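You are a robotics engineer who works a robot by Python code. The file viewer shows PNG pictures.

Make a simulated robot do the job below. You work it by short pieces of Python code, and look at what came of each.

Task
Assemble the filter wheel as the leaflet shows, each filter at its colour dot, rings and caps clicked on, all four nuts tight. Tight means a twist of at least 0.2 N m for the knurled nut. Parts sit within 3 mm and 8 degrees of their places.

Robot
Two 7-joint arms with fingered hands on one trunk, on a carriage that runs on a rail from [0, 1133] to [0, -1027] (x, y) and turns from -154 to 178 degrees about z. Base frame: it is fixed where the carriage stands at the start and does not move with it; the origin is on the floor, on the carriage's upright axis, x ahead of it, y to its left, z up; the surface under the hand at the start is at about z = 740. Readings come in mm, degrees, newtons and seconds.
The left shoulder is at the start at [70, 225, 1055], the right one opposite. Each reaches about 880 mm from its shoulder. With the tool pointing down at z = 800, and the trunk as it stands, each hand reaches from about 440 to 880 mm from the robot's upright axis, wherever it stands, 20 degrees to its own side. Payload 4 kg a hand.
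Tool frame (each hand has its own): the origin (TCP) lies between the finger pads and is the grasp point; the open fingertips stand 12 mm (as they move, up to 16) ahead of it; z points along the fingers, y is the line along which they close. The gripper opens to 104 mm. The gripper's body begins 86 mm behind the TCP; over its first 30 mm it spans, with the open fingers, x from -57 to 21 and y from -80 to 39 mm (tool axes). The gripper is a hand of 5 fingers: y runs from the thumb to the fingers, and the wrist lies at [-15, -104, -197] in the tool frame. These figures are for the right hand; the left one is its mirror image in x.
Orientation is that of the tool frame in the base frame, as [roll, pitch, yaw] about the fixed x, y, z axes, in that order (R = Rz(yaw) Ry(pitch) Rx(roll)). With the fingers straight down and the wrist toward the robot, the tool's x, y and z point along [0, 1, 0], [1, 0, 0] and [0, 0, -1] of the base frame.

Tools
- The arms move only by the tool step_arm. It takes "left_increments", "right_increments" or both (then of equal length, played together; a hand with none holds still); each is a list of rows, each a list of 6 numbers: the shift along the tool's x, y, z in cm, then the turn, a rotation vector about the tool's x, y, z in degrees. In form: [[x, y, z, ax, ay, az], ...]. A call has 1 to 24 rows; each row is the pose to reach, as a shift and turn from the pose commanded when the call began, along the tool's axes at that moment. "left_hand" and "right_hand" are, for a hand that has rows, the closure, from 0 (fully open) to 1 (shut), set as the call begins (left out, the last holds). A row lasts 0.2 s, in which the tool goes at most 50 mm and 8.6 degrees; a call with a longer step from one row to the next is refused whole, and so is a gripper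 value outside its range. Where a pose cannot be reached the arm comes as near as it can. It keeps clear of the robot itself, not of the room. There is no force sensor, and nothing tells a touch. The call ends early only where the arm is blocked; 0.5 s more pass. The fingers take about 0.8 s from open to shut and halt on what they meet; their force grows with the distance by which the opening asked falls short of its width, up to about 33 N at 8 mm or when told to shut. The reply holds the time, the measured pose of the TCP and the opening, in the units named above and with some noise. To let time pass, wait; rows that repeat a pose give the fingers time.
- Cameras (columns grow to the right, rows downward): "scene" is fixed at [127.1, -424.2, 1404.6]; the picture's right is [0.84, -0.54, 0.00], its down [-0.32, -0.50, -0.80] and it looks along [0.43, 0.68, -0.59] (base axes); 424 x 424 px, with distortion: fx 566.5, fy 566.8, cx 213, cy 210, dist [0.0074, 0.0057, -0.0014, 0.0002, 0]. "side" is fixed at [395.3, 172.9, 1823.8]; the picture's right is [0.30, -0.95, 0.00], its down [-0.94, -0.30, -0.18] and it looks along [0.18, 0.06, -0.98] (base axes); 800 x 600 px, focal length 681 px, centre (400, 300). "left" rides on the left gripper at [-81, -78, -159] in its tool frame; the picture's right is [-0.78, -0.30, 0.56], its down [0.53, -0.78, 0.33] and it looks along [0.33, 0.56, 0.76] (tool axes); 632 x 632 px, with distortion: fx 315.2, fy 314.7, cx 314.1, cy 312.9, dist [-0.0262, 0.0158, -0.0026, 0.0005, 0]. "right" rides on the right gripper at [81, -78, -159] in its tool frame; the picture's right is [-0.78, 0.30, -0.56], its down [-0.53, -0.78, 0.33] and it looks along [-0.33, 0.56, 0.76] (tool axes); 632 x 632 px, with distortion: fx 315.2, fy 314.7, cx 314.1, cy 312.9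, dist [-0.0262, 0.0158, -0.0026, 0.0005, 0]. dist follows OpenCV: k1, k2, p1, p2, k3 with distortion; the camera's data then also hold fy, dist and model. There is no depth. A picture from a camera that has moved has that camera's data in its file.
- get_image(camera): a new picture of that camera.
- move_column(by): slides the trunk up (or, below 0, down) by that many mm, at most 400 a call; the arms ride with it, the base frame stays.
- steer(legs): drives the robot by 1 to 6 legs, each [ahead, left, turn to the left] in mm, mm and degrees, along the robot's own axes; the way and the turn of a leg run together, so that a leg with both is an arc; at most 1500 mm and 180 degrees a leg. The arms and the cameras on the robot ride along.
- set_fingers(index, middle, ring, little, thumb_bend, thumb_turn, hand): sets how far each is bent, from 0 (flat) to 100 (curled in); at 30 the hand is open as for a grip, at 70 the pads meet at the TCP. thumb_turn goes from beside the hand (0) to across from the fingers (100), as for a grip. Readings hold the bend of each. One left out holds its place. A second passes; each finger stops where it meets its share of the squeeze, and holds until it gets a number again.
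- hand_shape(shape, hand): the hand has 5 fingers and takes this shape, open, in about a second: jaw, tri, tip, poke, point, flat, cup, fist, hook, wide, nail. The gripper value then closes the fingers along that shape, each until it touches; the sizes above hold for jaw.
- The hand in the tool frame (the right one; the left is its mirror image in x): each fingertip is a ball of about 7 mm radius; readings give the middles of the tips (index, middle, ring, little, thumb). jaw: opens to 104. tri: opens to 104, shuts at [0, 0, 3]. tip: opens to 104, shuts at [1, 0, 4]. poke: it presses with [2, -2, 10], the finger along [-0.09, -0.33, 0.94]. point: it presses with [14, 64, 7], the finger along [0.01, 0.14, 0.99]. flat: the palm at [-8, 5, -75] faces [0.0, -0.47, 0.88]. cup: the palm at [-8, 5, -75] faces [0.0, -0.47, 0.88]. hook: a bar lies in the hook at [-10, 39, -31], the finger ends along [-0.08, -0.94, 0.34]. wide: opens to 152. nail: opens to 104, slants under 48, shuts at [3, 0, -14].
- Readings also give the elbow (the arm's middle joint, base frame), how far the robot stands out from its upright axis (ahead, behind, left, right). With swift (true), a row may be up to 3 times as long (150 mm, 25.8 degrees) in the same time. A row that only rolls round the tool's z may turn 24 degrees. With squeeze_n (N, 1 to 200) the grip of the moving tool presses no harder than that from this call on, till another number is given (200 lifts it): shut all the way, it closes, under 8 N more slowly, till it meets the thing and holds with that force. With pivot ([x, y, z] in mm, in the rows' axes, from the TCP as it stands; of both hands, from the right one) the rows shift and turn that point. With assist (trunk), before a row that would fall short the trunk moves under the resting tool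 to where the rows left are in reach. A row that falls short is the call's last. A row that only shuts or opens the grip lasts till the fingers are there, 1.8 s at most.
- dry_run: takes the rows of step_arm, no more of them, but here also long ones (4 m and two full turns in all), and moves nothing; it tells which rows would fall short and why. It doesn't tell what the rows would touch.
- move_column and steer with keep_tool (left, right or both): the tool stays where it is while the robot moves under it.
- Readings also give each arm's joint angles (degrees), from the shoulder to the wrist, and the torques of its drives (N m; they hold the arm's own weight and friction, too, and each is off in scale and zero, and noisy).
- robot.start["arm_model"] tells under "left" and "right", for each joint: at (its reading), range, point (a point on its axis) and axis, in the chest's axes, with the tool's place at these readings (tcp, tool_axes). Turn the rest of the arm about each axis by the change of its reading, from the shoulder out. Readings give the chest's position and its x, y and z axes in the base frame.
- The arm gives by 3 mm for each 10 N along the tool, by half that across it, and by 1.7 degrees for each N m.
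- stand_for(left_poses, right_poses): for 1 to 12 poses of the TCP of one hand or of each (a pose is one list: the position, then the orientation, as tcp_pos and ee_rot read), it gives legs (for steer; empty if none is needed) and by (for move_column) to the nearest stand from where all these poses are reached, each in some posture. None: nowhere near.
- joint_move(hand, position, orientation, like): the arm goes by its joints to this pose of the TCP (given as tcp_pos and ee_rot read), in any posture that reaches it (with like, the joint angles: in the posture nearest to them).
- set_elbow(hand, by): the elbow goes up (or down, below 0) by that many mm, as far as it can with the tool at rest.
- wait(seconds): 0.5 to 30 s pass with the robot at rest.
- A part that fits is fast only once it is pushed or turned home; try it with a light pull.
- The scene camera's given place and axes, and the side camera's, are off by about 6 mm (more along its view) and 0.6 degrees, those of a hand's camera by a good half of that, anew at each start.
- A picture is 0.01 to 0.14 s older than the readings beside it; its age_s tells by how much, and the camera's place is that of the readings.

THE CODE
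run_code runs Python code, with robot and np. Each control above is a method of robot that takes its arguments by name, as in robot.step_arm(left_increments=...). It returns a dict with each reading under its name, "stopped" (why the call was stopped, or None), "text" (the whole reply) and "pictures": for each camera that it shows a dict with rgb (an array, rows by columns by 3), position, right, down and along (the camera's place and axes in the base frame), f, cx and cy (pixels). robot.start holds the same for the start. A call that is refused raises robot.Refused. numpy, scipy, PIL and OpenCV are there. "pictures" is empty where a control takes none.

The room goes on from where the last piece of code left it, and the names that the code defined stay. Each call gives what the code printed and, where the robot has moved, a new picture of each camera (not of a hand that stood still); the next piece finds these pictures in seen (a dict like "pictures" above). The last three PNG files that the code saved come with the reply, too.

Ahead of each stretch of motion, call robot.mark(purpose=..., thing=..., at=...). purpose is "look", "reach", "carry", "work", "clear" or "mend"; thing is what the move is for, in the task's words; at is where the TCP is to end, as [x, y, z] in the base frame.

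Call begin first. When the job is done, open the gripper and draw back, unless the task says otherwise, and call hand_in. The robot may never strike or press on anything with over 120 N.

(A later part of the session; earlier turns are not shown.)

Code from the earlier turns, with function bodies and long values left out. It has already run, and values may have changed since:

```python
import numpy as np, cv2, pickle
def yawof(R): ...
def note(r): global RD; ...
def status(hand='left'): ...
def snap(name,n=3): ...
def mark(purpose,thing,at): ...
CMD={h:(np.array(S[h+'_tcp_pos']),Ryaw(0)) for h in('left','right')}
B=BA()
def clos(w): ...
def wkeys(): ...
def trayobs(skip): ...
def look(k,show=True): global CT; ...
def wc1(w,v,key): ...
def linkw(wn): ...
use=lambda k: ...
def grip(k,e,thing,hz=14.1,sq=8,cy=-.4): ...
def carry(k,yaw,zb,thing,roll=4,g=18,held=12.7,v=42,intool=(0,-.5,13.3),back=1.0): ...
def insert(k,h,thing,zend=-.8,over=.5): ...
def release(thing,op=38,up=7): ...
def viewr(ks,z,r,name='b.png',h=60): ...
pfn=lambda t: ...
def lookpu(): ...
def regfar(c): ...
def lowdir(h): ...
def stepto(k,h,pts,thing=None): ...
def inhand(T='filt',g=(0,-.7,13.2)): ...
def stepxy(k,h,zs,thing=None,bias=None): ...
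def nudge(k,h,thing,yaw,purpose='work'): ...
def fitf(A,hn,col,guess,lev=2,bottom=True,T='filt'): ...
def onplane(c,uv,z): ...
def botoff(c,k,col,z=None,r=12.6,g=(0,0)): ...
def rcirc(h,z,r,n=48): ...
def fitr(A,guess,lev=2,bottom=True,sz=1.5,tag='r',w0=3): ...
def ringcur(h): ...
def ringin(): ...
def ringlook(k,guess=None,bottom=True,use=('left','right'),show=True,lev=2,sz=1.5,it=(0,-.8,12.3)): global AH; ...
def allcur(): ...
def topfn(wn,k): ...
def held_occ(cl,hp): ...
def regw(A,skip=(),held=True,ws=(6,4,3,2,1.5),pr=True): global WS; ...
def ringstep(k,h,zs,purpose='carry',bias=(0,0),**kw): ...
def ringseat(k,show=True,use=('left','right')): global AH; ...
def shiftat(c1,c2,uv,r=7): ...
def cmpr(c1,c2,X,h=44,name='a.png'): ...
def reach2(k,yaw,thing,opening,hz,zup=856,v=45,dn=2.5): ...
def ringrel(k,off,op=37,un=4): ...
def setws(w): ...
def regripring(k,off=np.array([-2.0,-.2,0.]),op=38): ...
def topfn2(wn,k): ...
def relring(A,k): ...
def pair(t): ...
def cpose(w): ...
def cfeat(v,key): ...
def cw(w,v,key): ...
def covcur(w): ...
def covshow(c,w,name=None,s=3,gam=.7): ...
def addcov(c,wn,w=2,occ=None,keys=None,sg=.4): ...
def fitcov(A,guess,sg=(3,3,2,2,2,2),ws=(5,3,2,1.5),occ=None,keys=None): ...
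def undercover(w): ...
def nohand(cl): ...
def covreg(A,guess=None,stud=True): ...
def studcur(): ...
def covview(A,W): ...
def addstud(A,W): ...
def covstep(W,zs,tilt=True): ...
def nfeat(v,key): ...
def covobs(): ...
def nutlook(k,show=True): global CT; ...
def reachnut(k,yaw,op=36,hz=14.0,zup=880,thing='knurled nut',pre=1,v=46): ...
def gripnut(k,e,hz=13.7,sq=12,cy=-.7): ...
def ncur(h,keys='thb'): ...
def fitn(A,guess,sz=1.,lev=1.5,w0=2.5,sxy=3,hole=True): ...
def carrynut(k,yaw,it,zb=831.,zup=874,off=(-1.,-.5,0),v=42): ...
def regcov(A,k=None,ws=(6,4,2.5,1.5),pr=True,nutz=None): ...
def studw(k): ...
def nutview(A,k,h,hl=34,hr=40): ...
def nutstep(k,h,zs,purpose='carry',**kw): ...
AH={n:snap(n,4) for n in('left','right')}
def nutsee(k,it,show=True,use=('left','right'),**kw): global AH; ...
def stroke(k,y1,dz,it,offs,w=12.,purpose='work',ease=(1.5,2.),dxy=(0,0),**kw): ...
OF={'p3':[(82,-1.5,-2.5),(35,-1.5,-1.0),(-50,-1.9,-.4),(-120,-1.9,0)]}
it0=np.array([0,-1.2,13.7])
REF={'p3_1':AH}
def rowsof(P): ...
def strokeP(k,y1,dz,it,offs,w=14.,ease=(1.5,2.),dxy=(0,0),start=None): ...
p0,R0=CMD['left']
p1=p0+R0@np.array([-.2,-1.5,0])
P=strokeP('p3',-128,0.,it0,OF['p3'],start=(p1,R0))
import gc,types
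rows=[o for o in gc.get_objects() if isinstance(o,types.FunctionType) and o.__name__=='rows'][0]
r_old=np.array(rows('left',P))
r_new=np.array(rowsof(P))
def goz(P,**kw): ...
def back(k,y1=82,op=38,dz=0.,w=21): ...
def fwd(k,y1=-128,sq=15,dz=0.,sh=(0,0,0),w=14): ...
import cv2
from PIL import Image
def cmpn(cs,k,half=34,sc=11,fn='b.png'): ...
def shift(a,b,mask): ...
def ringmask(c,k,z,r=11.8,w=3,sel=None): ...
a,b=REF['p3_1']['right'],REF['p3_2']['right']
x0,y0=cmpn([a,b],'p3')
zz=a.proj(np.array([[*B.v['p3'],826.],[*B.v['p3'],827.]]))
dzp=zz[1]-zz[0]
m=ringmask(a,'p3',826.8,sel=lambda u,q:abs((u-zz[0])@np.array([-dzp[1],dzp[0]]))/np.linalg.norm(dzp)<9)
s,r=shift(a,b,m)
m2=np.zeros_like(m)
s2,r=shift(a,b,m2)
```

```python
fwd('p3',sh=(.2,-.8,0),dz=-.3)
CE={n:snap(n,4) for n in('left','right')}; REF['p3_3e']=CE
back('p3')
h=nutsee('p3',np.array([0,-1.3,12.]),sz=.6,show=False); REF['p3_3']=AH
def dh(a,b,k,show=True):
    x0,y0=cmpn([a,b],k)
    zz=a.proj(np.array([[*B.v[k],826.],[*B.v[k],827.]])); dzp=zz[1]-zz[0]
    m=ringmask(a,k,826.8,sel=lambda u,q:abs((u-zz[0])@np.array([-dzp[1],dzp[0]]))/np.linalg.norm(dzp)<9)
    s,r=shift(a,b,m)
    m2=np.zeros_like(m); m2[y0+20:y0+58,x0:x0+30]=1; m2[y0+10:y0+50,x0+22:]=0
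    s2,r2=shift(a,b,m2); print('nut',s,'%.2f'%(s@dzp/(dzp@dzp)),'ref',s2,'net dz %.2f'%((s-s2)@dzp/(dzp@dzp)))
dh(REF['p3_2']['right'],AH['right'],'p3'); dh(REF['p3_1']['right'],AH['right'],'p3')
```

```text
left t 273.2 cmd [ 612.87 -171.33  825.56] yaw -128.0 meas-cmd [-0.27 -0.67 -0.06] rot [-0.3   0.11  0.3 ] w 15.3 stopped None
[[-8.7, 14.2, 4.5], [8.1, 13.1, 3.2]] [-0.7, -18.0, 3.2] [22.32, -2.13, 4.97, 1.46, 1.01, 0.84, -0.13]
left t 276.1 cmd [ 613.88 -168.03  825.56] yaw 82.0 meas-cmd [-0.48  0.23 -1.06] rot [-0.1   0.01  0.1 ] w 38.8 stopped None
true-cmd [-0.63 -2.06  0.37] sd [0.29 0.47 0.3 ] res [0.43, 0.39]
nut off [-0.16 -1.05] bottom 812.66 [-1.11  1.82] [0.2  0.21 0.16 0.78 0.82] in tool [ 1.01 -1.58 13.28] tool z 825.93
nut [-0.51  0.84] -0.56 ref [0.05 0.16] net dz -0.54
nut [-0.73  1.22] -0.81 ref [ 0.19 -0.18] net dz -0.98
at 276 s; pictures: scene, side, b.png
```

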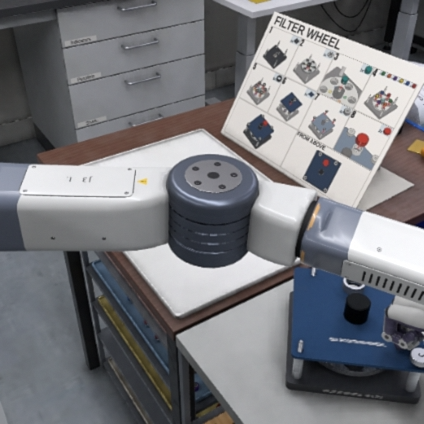

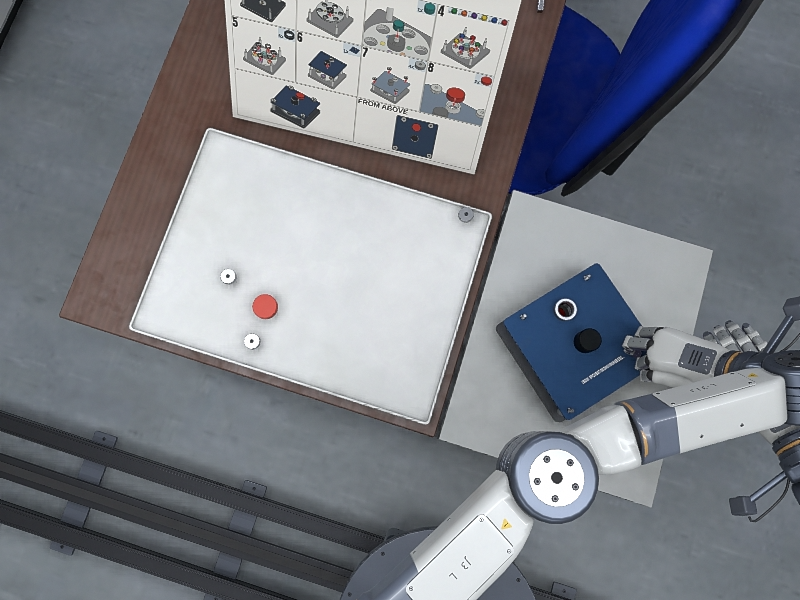

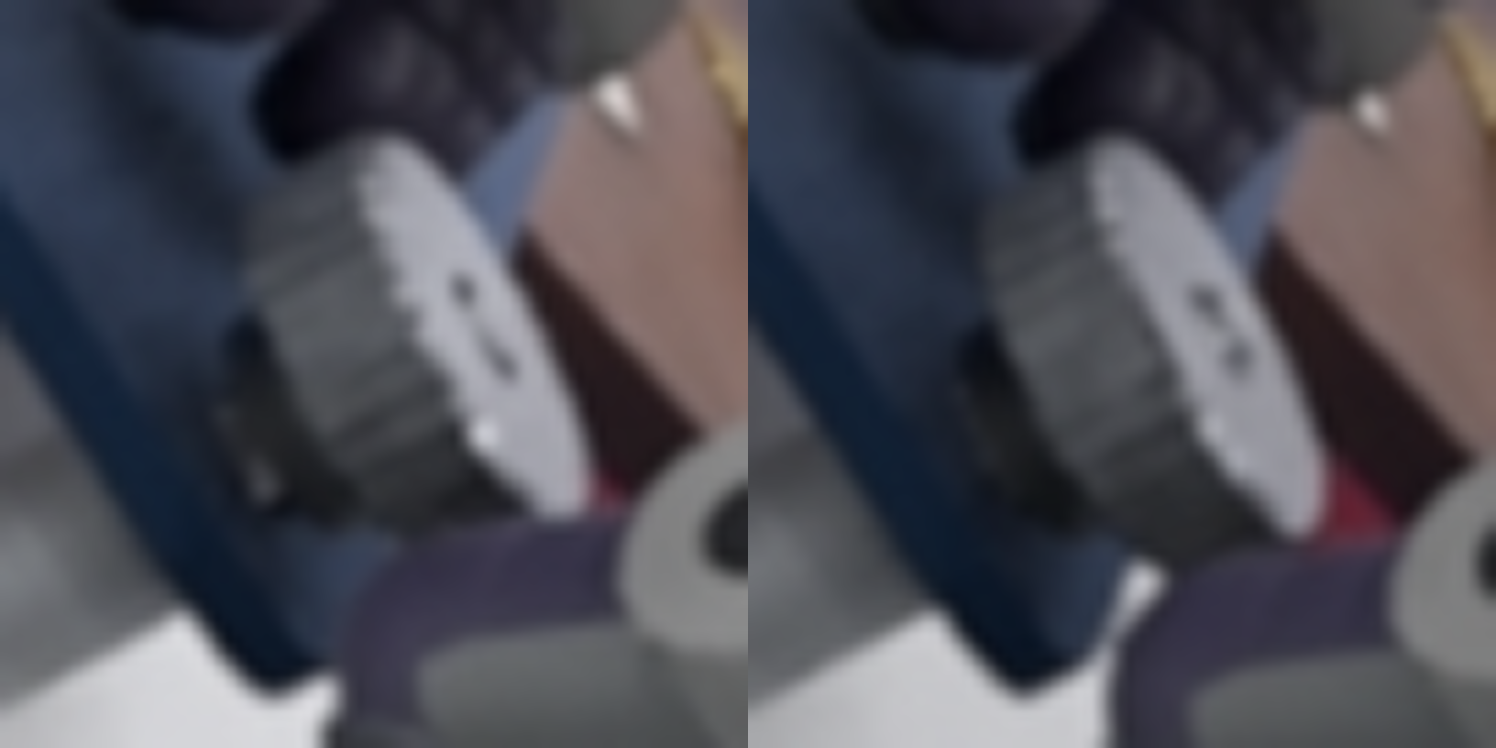

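```python
fwd('p3',sh=(.5,-.3,0),dz=-.5)
CE={n:snap(n,4) for n in('left','right')}; REF['p3_4e']=CE
a,b=REF['p3_3e']['left'],CE['left']
def cmpl(cs,box=(270,320,360,420),sc=7,fn='c.png'):
    Image.fromarray(np.hstack([cv2.resize(np.clip(c.rgb,0,255).astype(np.uint8)[box[1]:box[3],box[0]:box[2]],None,fx=sc,fy=sc,interpolation=cv2.INTER_CUBIC) for c in cs])).save(fn)
cmpl([a,b])
p,R=regcov(CE,'p3'); print(yawof(R),yawof(CMD['left'][1]))
```

```text
left t 281.5 cmd [ 612.87 -171.33  825.06] yaw -128.0 meas-cmd [-0.97 -0.37 -1.16] rot [-0.39  0.31  0.2 ] w 15.5 stopped None
[[-9.2, 14.6, 3.1], [8.4, 12.2, 4.0]] [-0.1, -17.9, 2.6] [21.33, -3.38, 4.9, 2.25, 1.51, 0.2, 0.02]
true-cmd [-0.34 -0.17 -0.11] sd [0.17 0.15 0.09] res [0.43, 0.2]
-127.69309869533626 -127.99999999999997
at 282 s; pictures: scene, left, side, c.png
```

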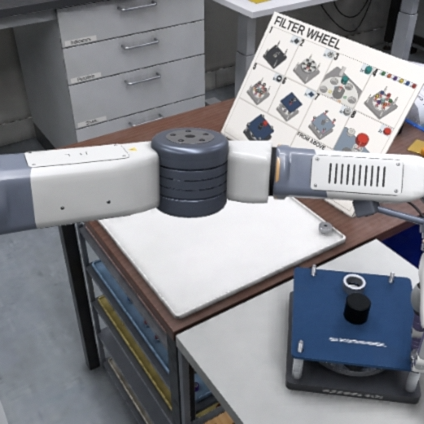

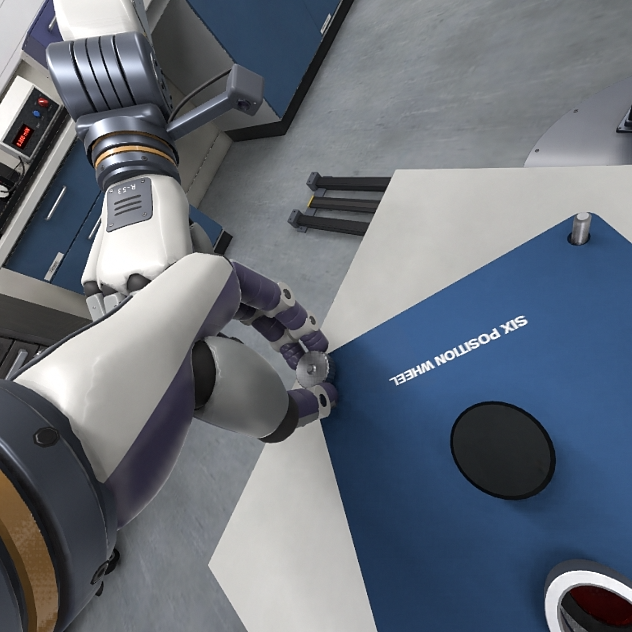

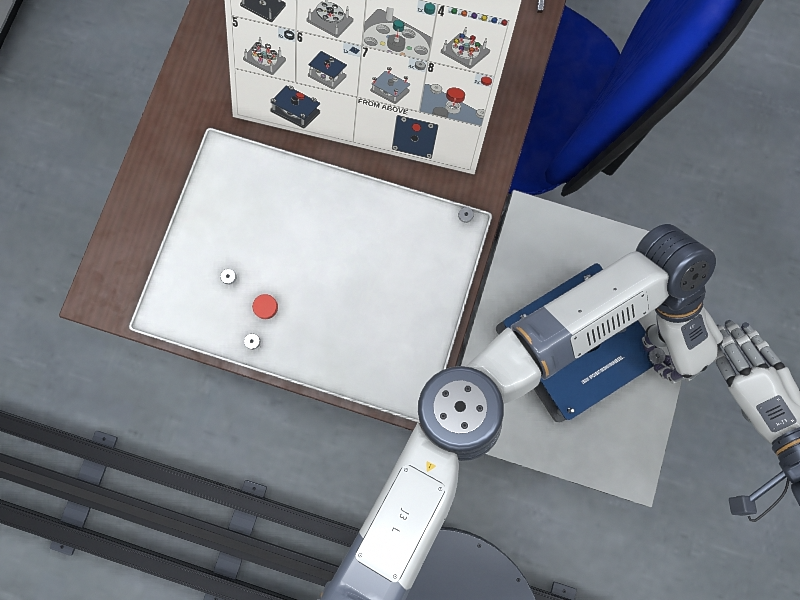

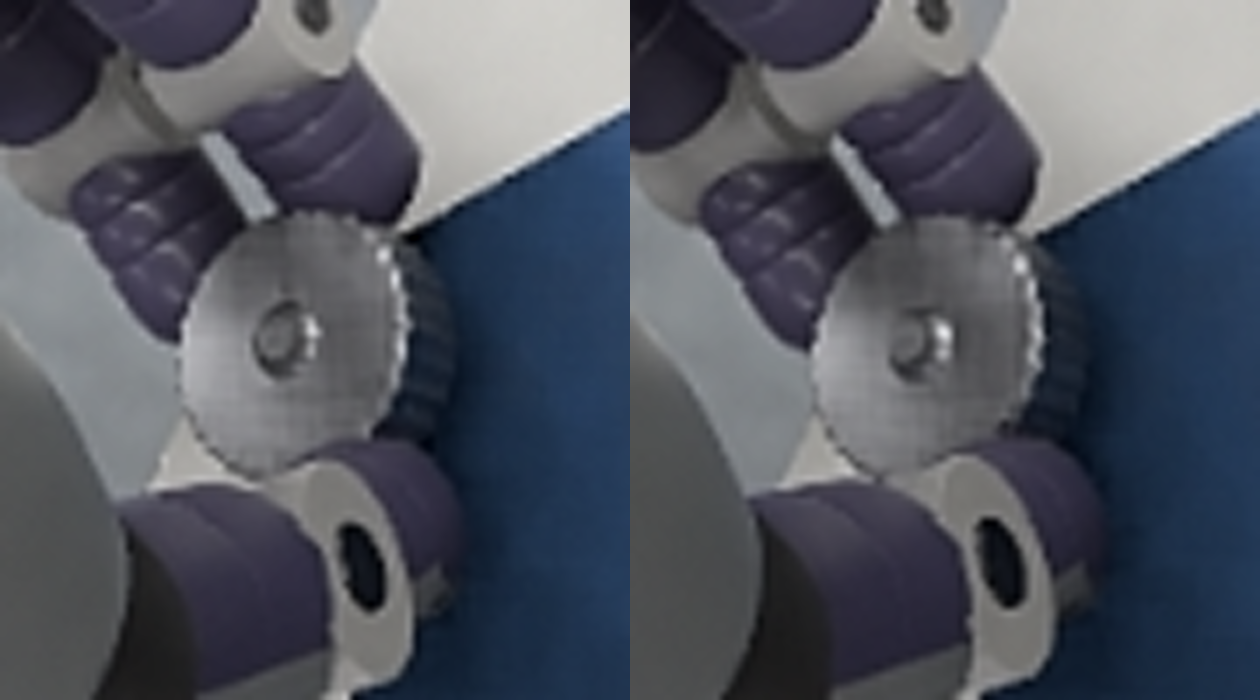

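```python
back('p3')
h=nutsee('p3',np.array([0,-1.3,12.5]),sz=.6,show=False); REF['p3_4']=AH
dh(REF['p3_3']['right'],AH['right'],'p3'); dh(REF['p3_1']['right'],AH['right'],'p3')
```

```text
left t 284.5 cmd [ 613.88 -168.03  825.06] yaw 82.0 meas-cmd [-1.78 -0.87 -0.46] rot [-0.1   0.01 -0.1 ] w 39.3 stopped None
true-cmd [-1.35 -1.34 -0.25] sd [0.28 0.47 0.23] res [0.45, 0.39]
nut off [-0.07 -1.17] bottom 812.10 [-0.42  1.81] [0.2  0.21 0.16 0.82 0.83] in tool [ 0.1  -2.34 12.72] tool z 824.81
nut [-0.41  0.75] -0.48 ref [0.24 0.04] net dz -0.60
nut [-1.36  1.64] -1.32 ref [ 0.51 -0.02] net dz -1.62
at 285 s; pictures: scene, left, side, b.png
```

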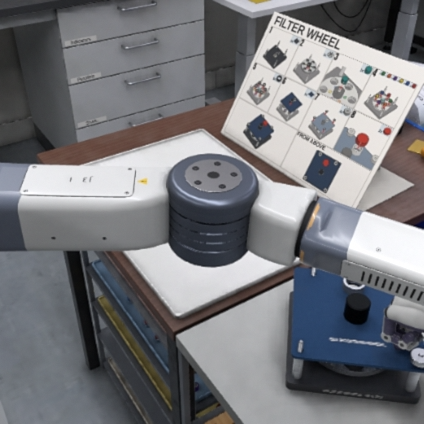

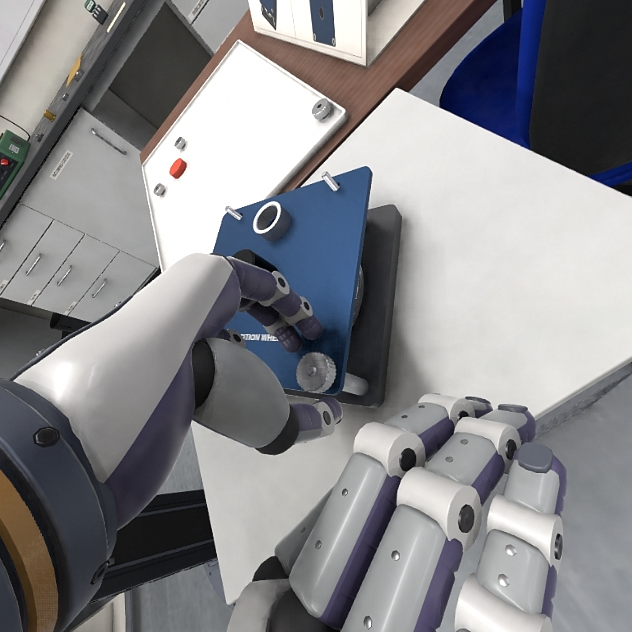

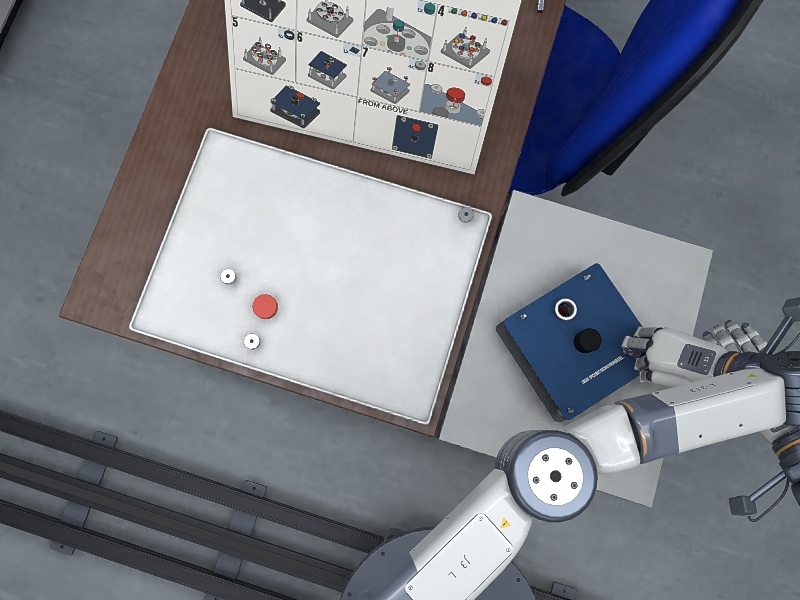

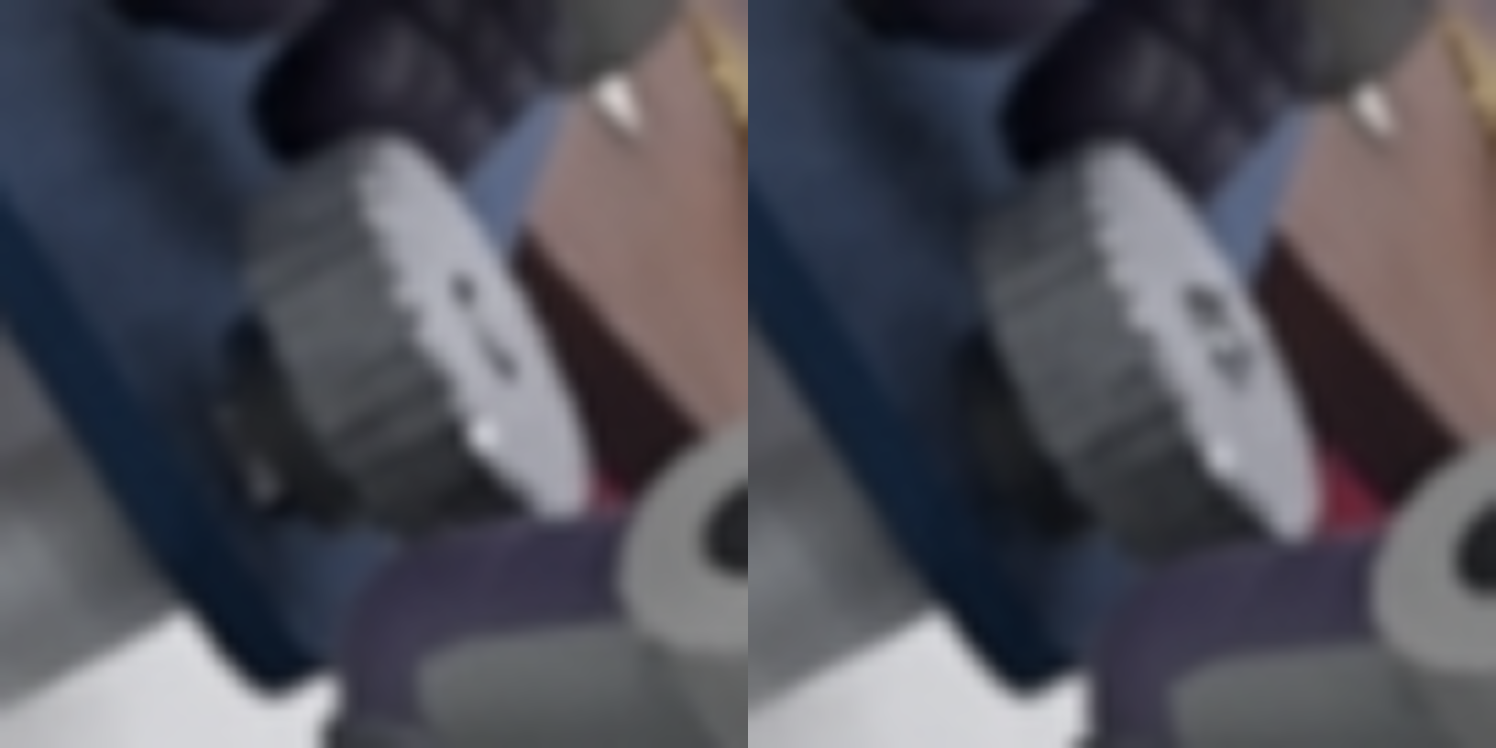

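```python
OF['p3']=[(82,-1.3,-1.0),(35,-1.3,-.6),(-50,-1.2,-.3),(-94,-1.0,-.2),(-135,-.8,-.1)]
fwd('p3',sh=(0,-.9,0),dz=-.4,sq=9)
CE={n:snap(n,4) for n in('left','right')}; REF['p3_5e']=CE
cmpl([REF['p3_4e']['left'],CE['left']])
p,R=regcov(CE,'p3'); print(yawof(R),yawof(CMD['left'][1]))
```

```text
left t 289.5 cmd [ 612.3  -171.35  824.66] yaw -128.0 meas-cmd [-0.3  -1.65 -1.76] rot [-0.24  0.18 -0.  ] w 18.7 stopped None
[[-8.7, 12.8, 2.7], [9.4, 12.9, 2.7]] [-1.1, -19.9, 3.1] [21.59, -2.05, 4.69, 1.46, 1.04, 0.02, 0.03]
true-cmd [-0.9  -0.81 -0.99] sd [0.17 0.15 0.09] res [0.35, 0.31]
-127.91245118720478 -127.99999999999997
at 290 s; pictures: scene, left, side, c.png
```

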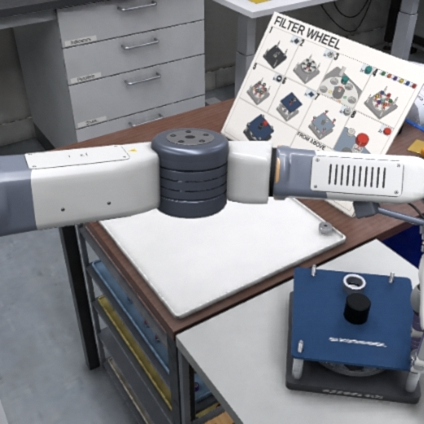

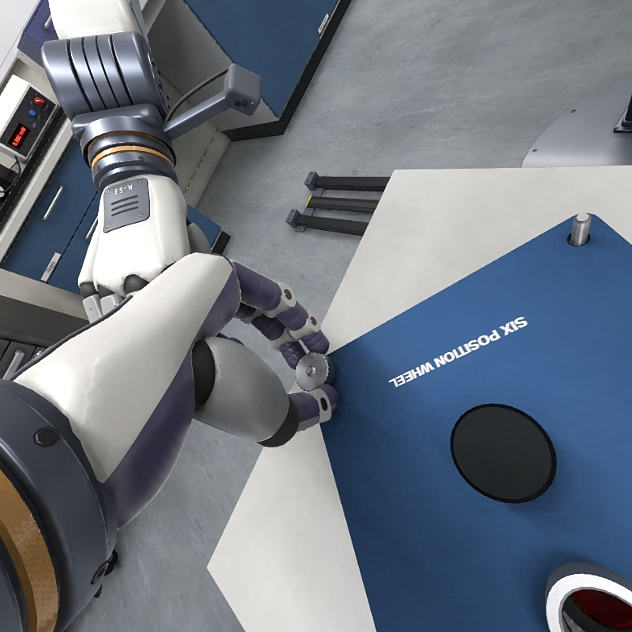

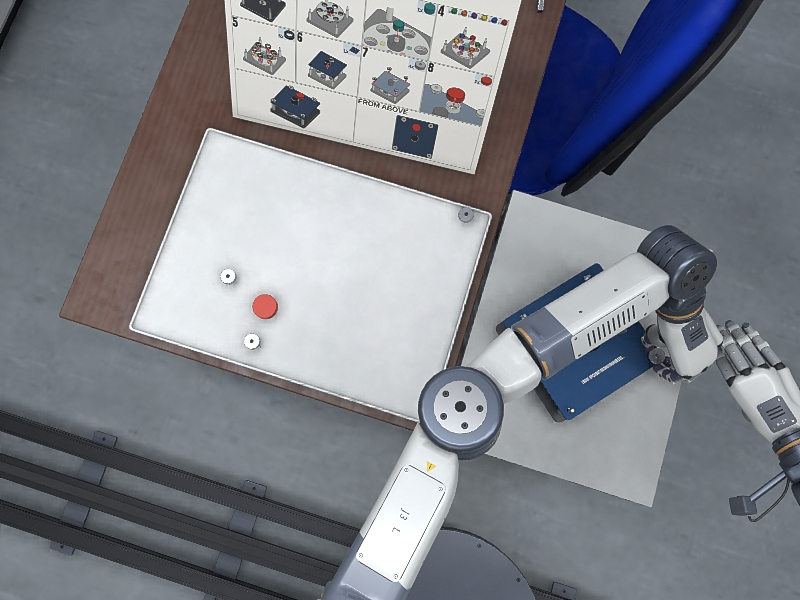

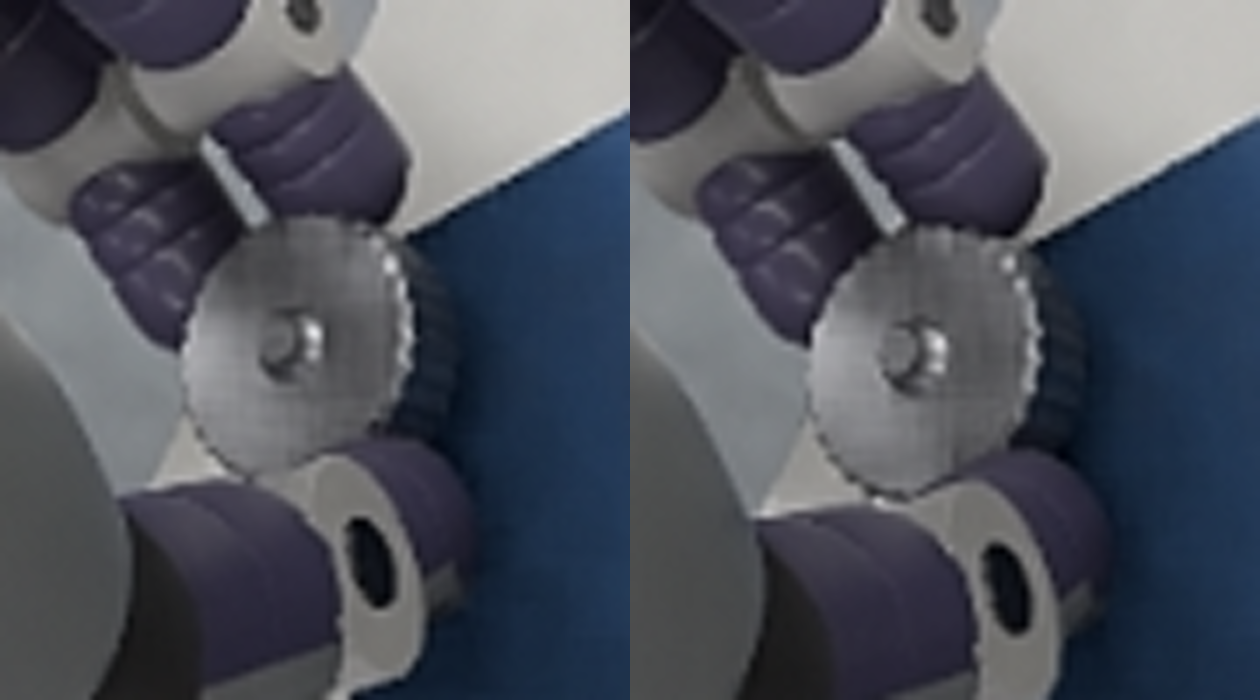

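```python
back('p3')
h=nutsee('p3',np.array([0,-1.3,12.5]),sz=.6,show=False); REF['p3_5']=AH
dh(REF['p3_4']['right'],AH['right'],'p3'); dh(REF['p3_3']['right'],AH['right'],'p3')
```

```text
left t 292.5 cmd [ 613.68 -168.33  824.66] yaw 82.0 meas-cmd [-0.38 -0.07 -1.36] rot [-0.18  0.13 -0.1 ] w 38.9 stopped None
true-cmd [-1.01 -1.21 -0.26] sd [0.29 0.44 0.3 ] res [0.5, 0.39]
nut off [-0.2  -1.28] bottom 811.60 [-0.1   1.92] [0.2  0.21 0.16 0.83 0.85] in tool [ 0.37 -2.28 12.8 ] tool z 824.40
nut [-0.8   0.77] -0.71 ref [-0.26  0.16] net dz -0.51
nut [-1.22  1.66] -1.24 ref [-0.    0.25] net dz -1.16
at 292 s; pictures: scene, left, side, b.png
```

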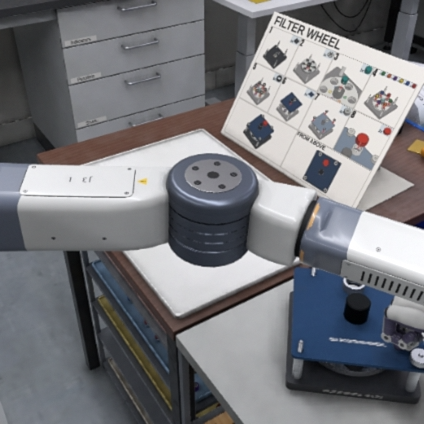

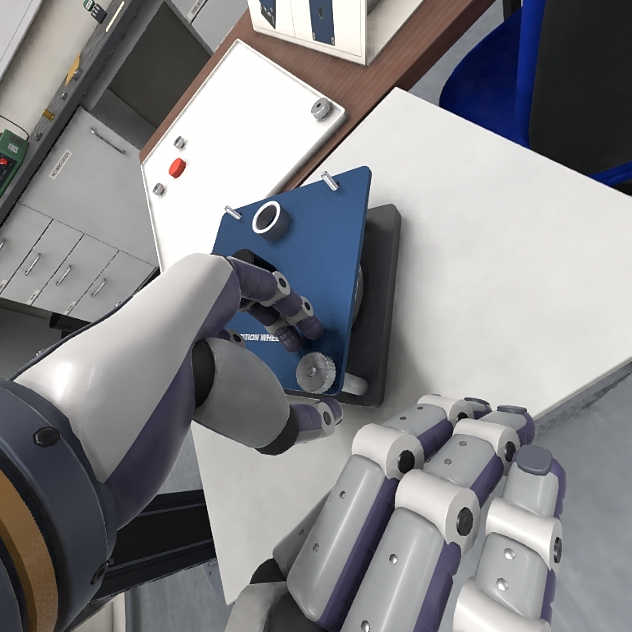

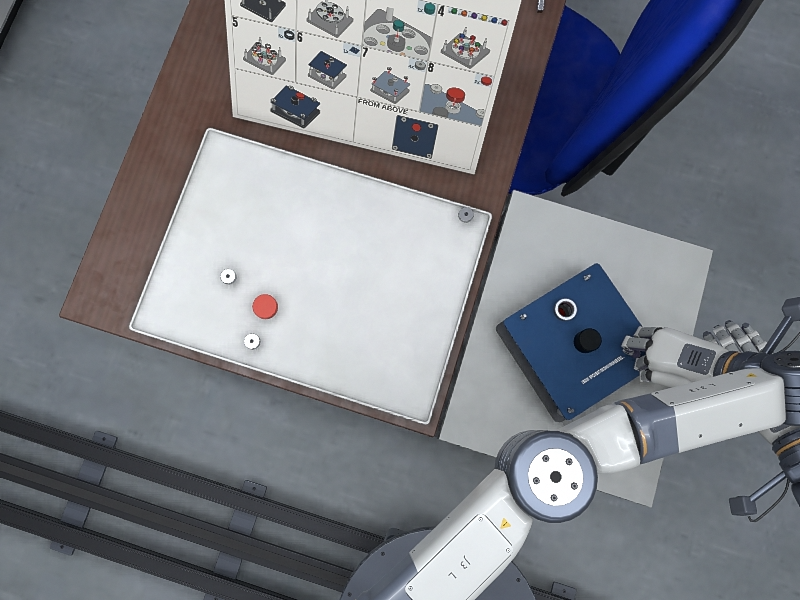

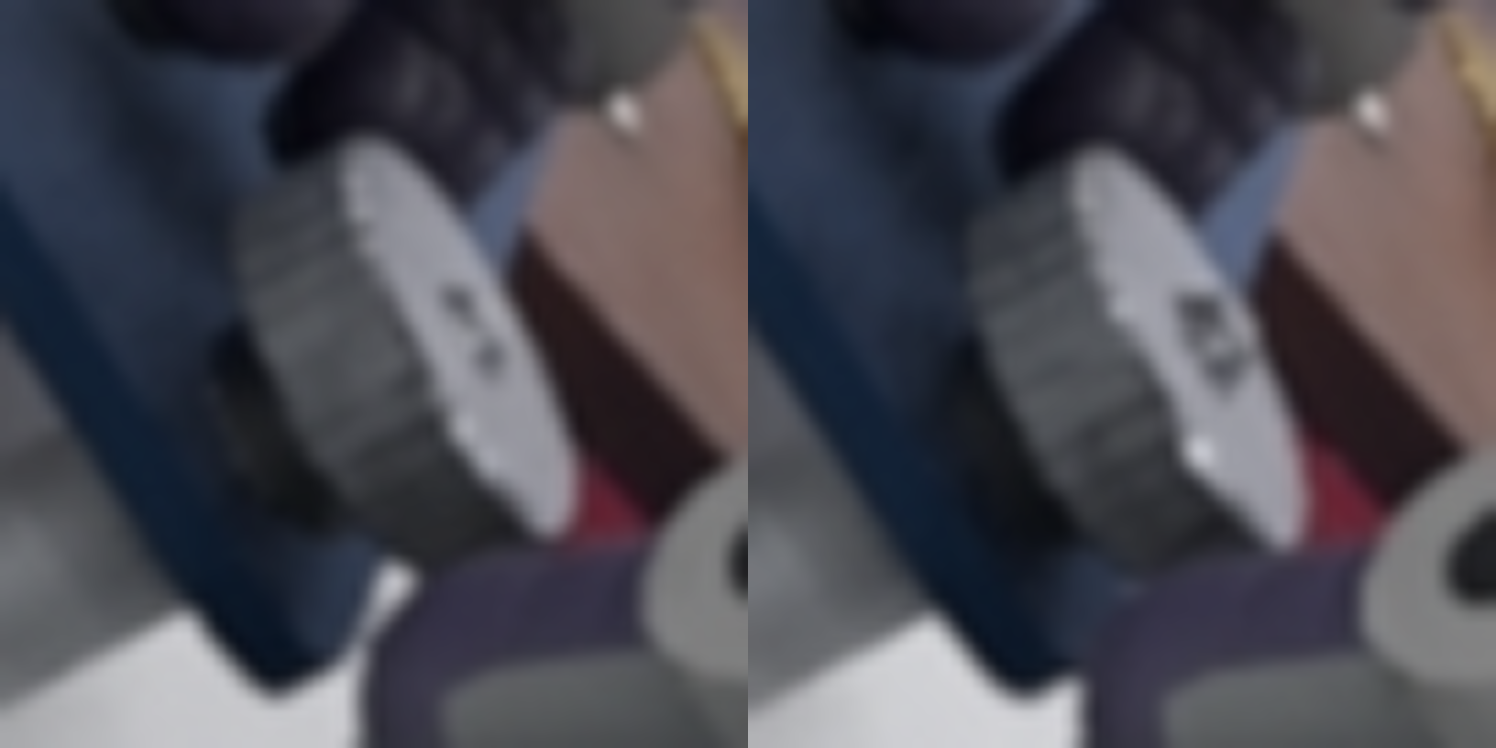

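```python
fwd('p3',sh=(.2,-.9,0),dz=0,sq=9)
CE={n:snap(n,4) for n in('left','right')}; REF['p3_6e']=CE
cmpl([REF['p3_5e']['left'],CE['left']])
p,R=regcov(CE,'p3'); print(yawof(R),yawof(CMD['left'][1]),p)
```

```text
left t 297.4 cmd [ 612.3  -171.35  824.66] yaw -128.0 meas-cmd [-0.2  -1.85 -0.46] rot [-0.58  0.07 -0.  ] w 16.9 stopped None
[[-9.2, 13.0, 3.2], [10.0, 9.6, 4.1]] [-2.7, -19.6, 2.8] [21.35, -2.61, 4.39, 1.87, 1.29, -0.3, 0.0]
true-cmd [-0.32 -1.45 -0.72] sd [0.16 0.15 0.09] res [0.41, 0.24]
-127.84212239222532 -127.99999999999997 [ 611.98 -172.79  823.94]
at 297 s; pictures: scene, left, side, c.png
```

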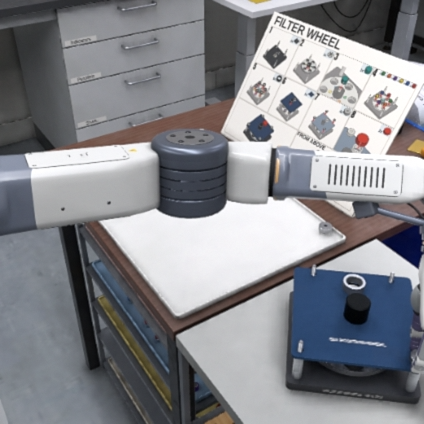

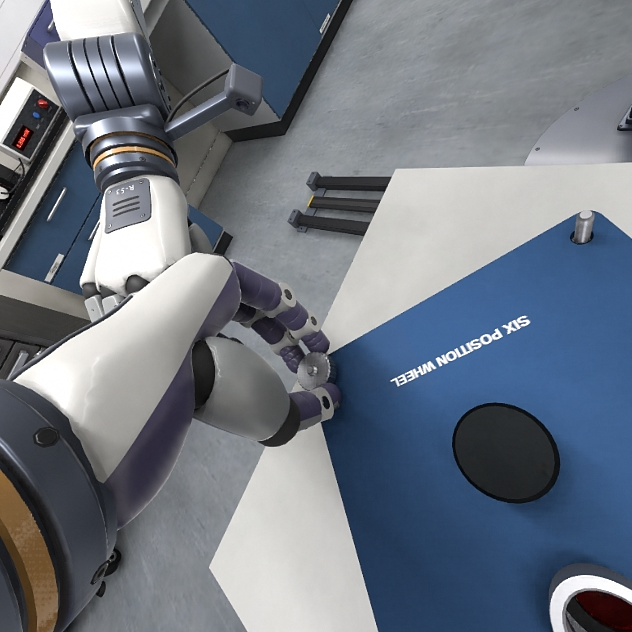

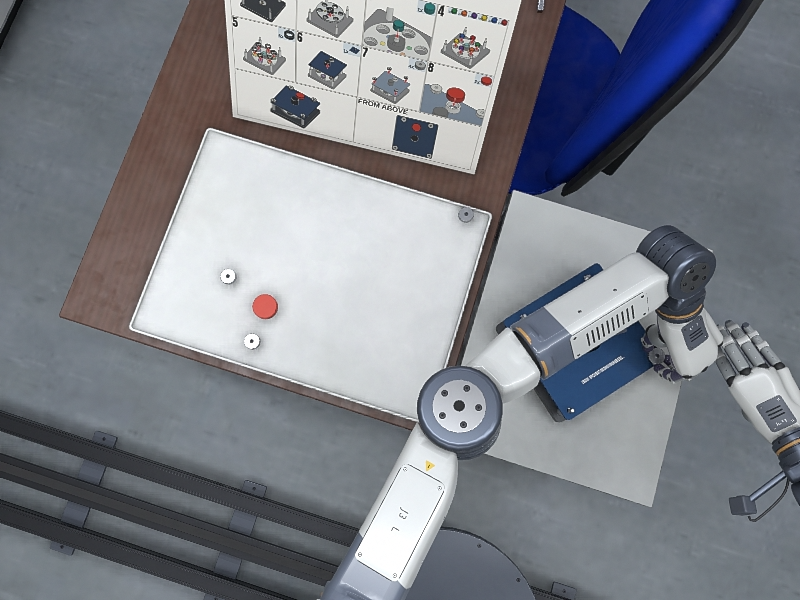

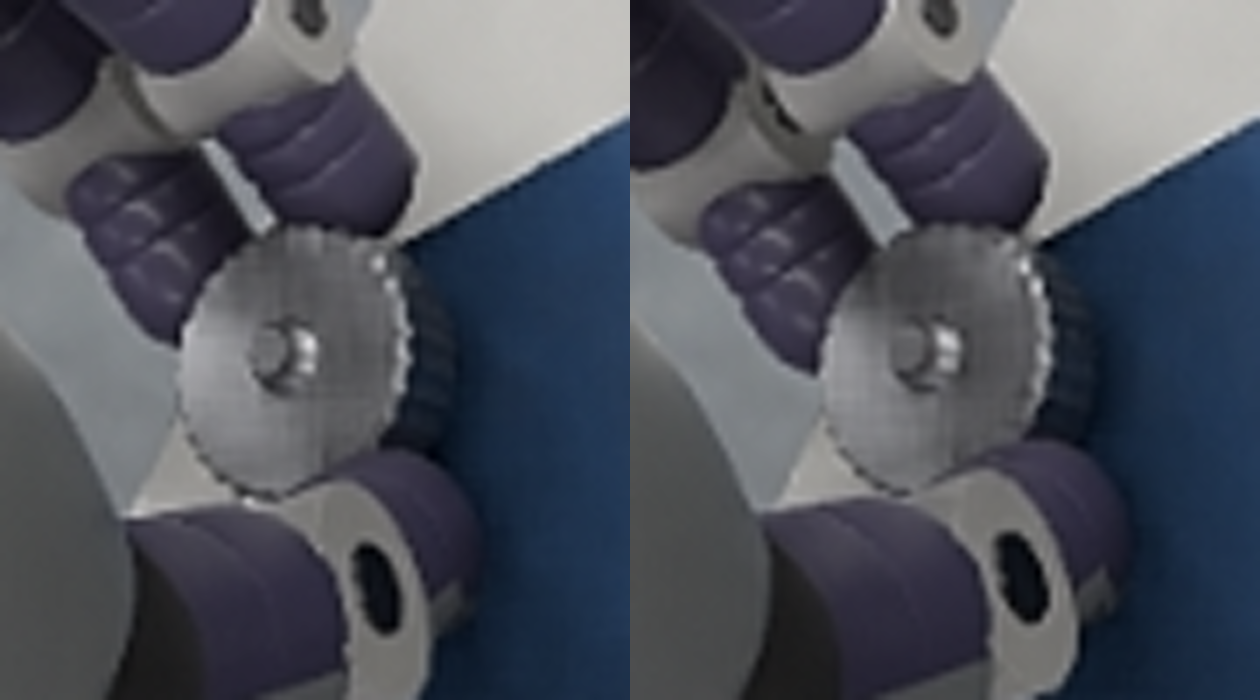

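```python
back('p3',y1=-30,op=36)
h=nutsee('p3',np.array([0,-1.3,12.8]),sz=.6,show=False); REF['p3_6']=AH; print(RD['left_joint torques'])
am=robot.start['arm_model']['left']; print(am)
```

```text
left t 299.4 cmd [ 614.47 -170.75  824.66] yaw -30.0 meas-cmd [-1.47 -2.35 -0.76] rot [-0.09  0.05  0.  ] w 37.4 stopped None
true-cmd [-1.3  -1.8   0.38] sd [0.21 0.32 0.23] res [0.54, 0.51]
nut off [ 0.08 -0.82] bottom 811.26 [-1.02  0.3 ] [0.23 0.2  0.19 0.85 0.78] in tool [ 0.66 -1.38 13.77] tool z 825.04
[19.41, -0.48, 7.34, -0.52, -0.46, 0.42, -0.04]
{'at': [59.22, 57.72, -8.01, 110.69, 65.98, -115.03, 23.98], 'range': [[-66.0, 170.0], [-23.0, 147.0], [-147.0, 147.0], [2.0, 144.0], [-164.0, 164.0], [-115.0, 115.0], [-172.0, 172.0]], 'point': [[70.0, 155.0, 0.0], [70.0, 225.0, 0.0], [116.8, 311.2, -27.9], [238.2, 510.9, -77.1], [292.7, 488.5, 9.0], [381.2, 408.4, 190.9], [414.3, 408.4, 147.0]], 'axis': [[0.0, -1.0, 0.0], [0.5117, 0.0, 0.8591], [-0.4589, -0.8454, 0.2733], [0.6479, -0.5289, -0.5481], [-0.4066, 0.3683, -0.836], [-0.3246, -0.9137, -0.2446], [-0.6018, 0.0, 0.7987]], 'slides': [False, False, False, False, False, False, False], 'tcp': [485.6, 393.4, -6.4], 'tool_axes': [[0.0, 1.0, 0.0], [1.0, 0.0, -0.0001], [-0.0001, 0.0, -1.0]]}
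at 299 s; pictures: scene, left, side
```

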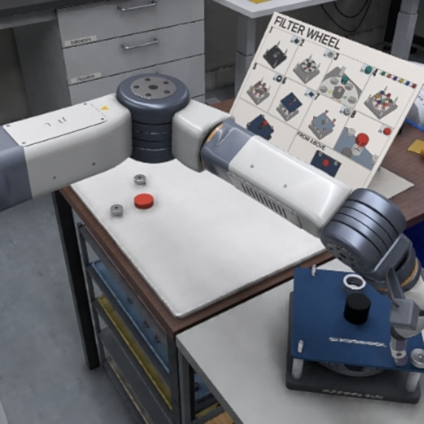

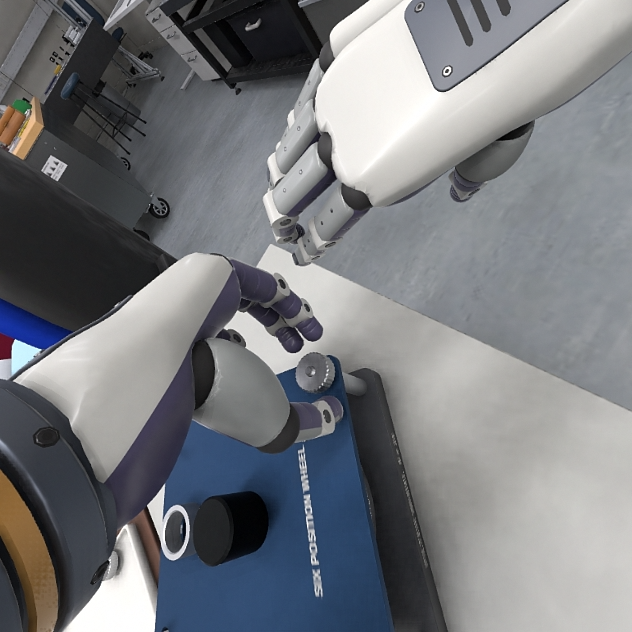

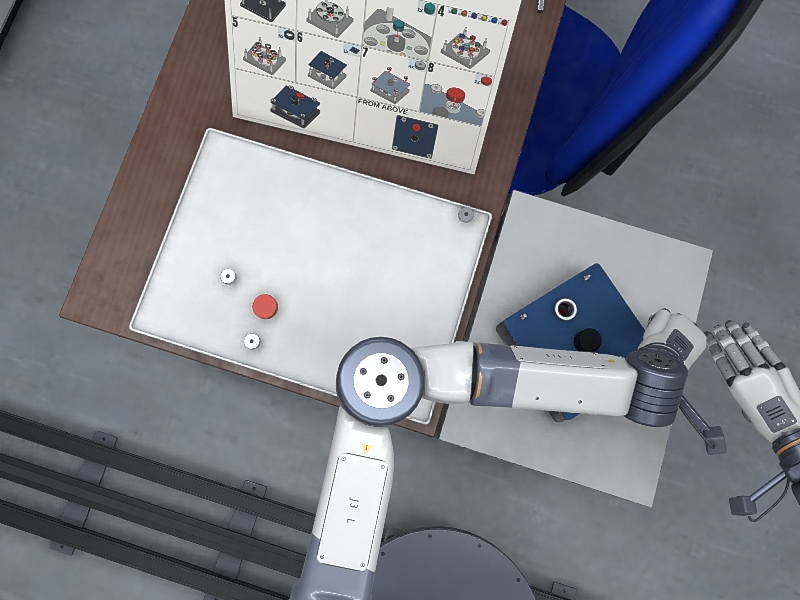

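```python
S0=snap('scene',4)
OF['p3']=[(82,-1.3,-1.0),(35,-1.3,-.8),(-30,-1.3,-1.0),(-94,-.9,-.6),(-135,-.6,-.6)]
fwd('p3',y1=-55,sh=(.3,0,.8),dz=0,sq=30,w=9)
CE={n:snap(n,4) for n in('left','right')}; REF['p3_7a']=CE
p,R=regcov(CE,'p3'); print(yawof(R),yawof(CMD['left'][1]),p,RD['left_gripper_width'],RD['left_bend'])
cmpl([REF['p3_6']['left'],CE['left']])
S1=snap('scene',4); m=np.zeros((424,424),bool); m[335:395,285:330]=1; print('scene shift',shift(S0,S1,m))
```

```text
left t 301.9 cmd [ 614.04 -170.66  823.86] yaw -55.0 meas-cmd [-3.14 -1.64 -0.66] rot [ 0.16  0.11 -0.3 ] w 13.7 stopped None
[[-7.3, 13.3, 4.1], [15.2, 9.8, 2.9]] [-3.7, -15.9, 1.4] [20.05, 1.56, 8.25, -1.53, -0.86, 1.14, -0.13]
true-cmd [-3.52 -1.71 -1.07] sd [0.18 0.2  0.16] res [0.47, 0.31]
-55.17954136197956 -55.00000000000001 [ 610.52 -172.36  822.78] 13.7 [66.0, 69.0, 100.0, 100.0, 62.0, 100.0]
scene shift (array([-0.  ,  0.04]), np.float64(2.972444992548392))
at 302 s; pictures: scene, left, side, c.png
```

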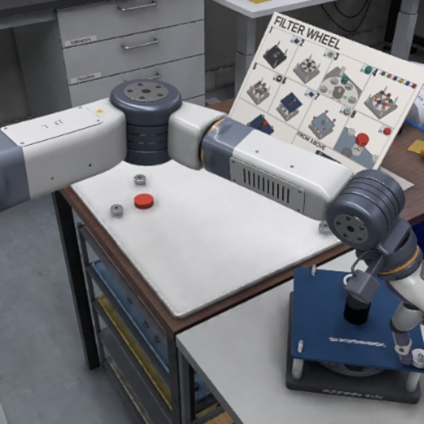

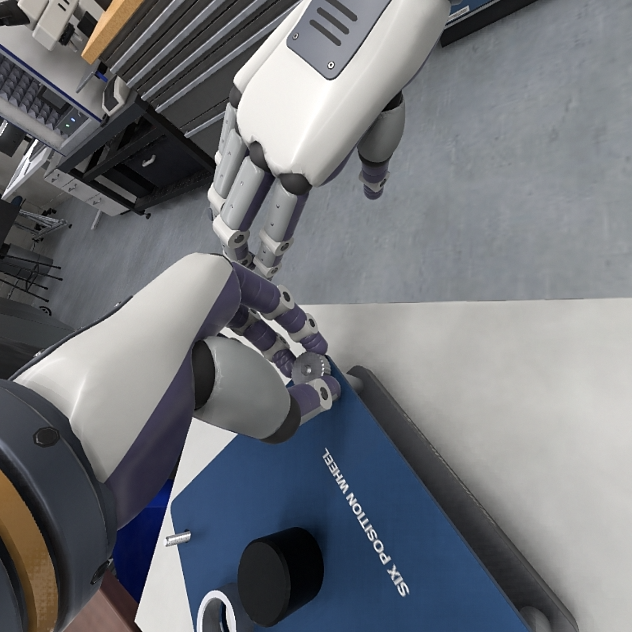

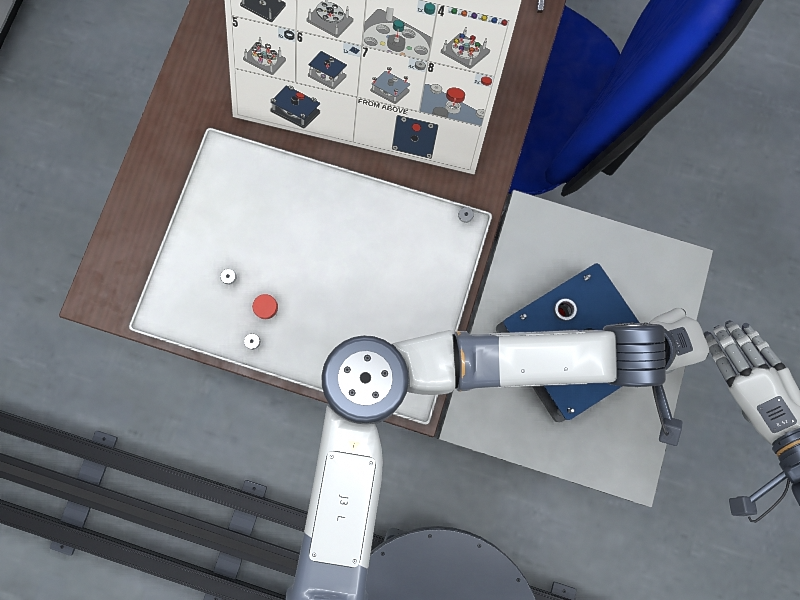

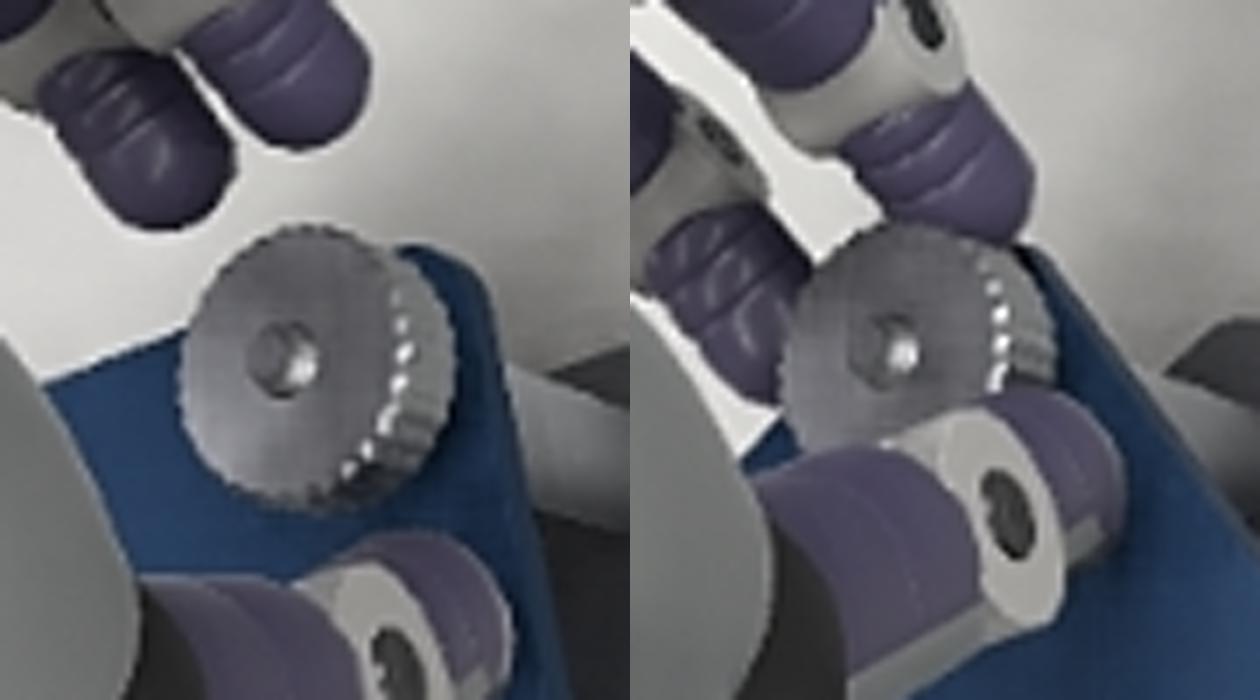

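```python
print(R.T@(np.r_[B.v['p3']+[0,-.8],811]-p))
P=strokeP('p3',-85,0,it0,OF['p3'],w=9); mark('work','knurled nut',P[-1][0]); goz(P)
print(RD['left_fingertips'][:2],RD['left_fingertips'][4],RD['left_joint torques'],RD['left_joint angles'])
CE={n:snap(n,4) for n in('left','right')}; REF['p3_7b']=CE
p,R=regcov(CE,'p3'); print(yawof(R),yawof(CMD['left'][1]),p,RD['left_gripper_width'],RD['left_bend'],R.T@(np.r_[B.v['p3']+[0,-.8],811]-p))
cmpl([REF['p3_7a']['left'],CE['left']]); cmpn([REF['p3_6']['right'],REF['p3_7a']['right'],CE['right']],'p3',sc=8)
S1=snap('scene',4); print('scene shift',shift(S0,S1,m))
```

```text
[ 1.98  0.14 11.78]
left t 303.4 cmd [ 613.27 -171.06  823.86] yaw -85.0 meas-cmd [-2.57 -1.14 -0.26] rot [-0.02  0.2   0.4 ] w 12.2 stopped None
[[-9.7, 11.0, 3.4], [9.5, 11.6, 2.7]] [-4.1, -17.0, 1.7] [22.03, -0.06, 7.72, 0.21, -0.12, 1.19, -0.27] [82.7, 18.4, -84.2, 70.2, 100.2, -57.9, -30.4]
true-cmd [-2.45 -0.88 -1.11] sd [0.2  0.27 0.21] res [0.22, 0.28]
-84.69508625938406 -85.0 [ 610.82 -171.94  822.75] 12.2 [68.0, 67.0, 100.0, 100.0, 62.0, 100.0] [ 1.5  -0.55 11.74]
scene shift (array([-0.  ,  0.06]), np.float64(4.387403687723073))
at 303 s; pictures: scene, left, side, c.png, b.png
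```

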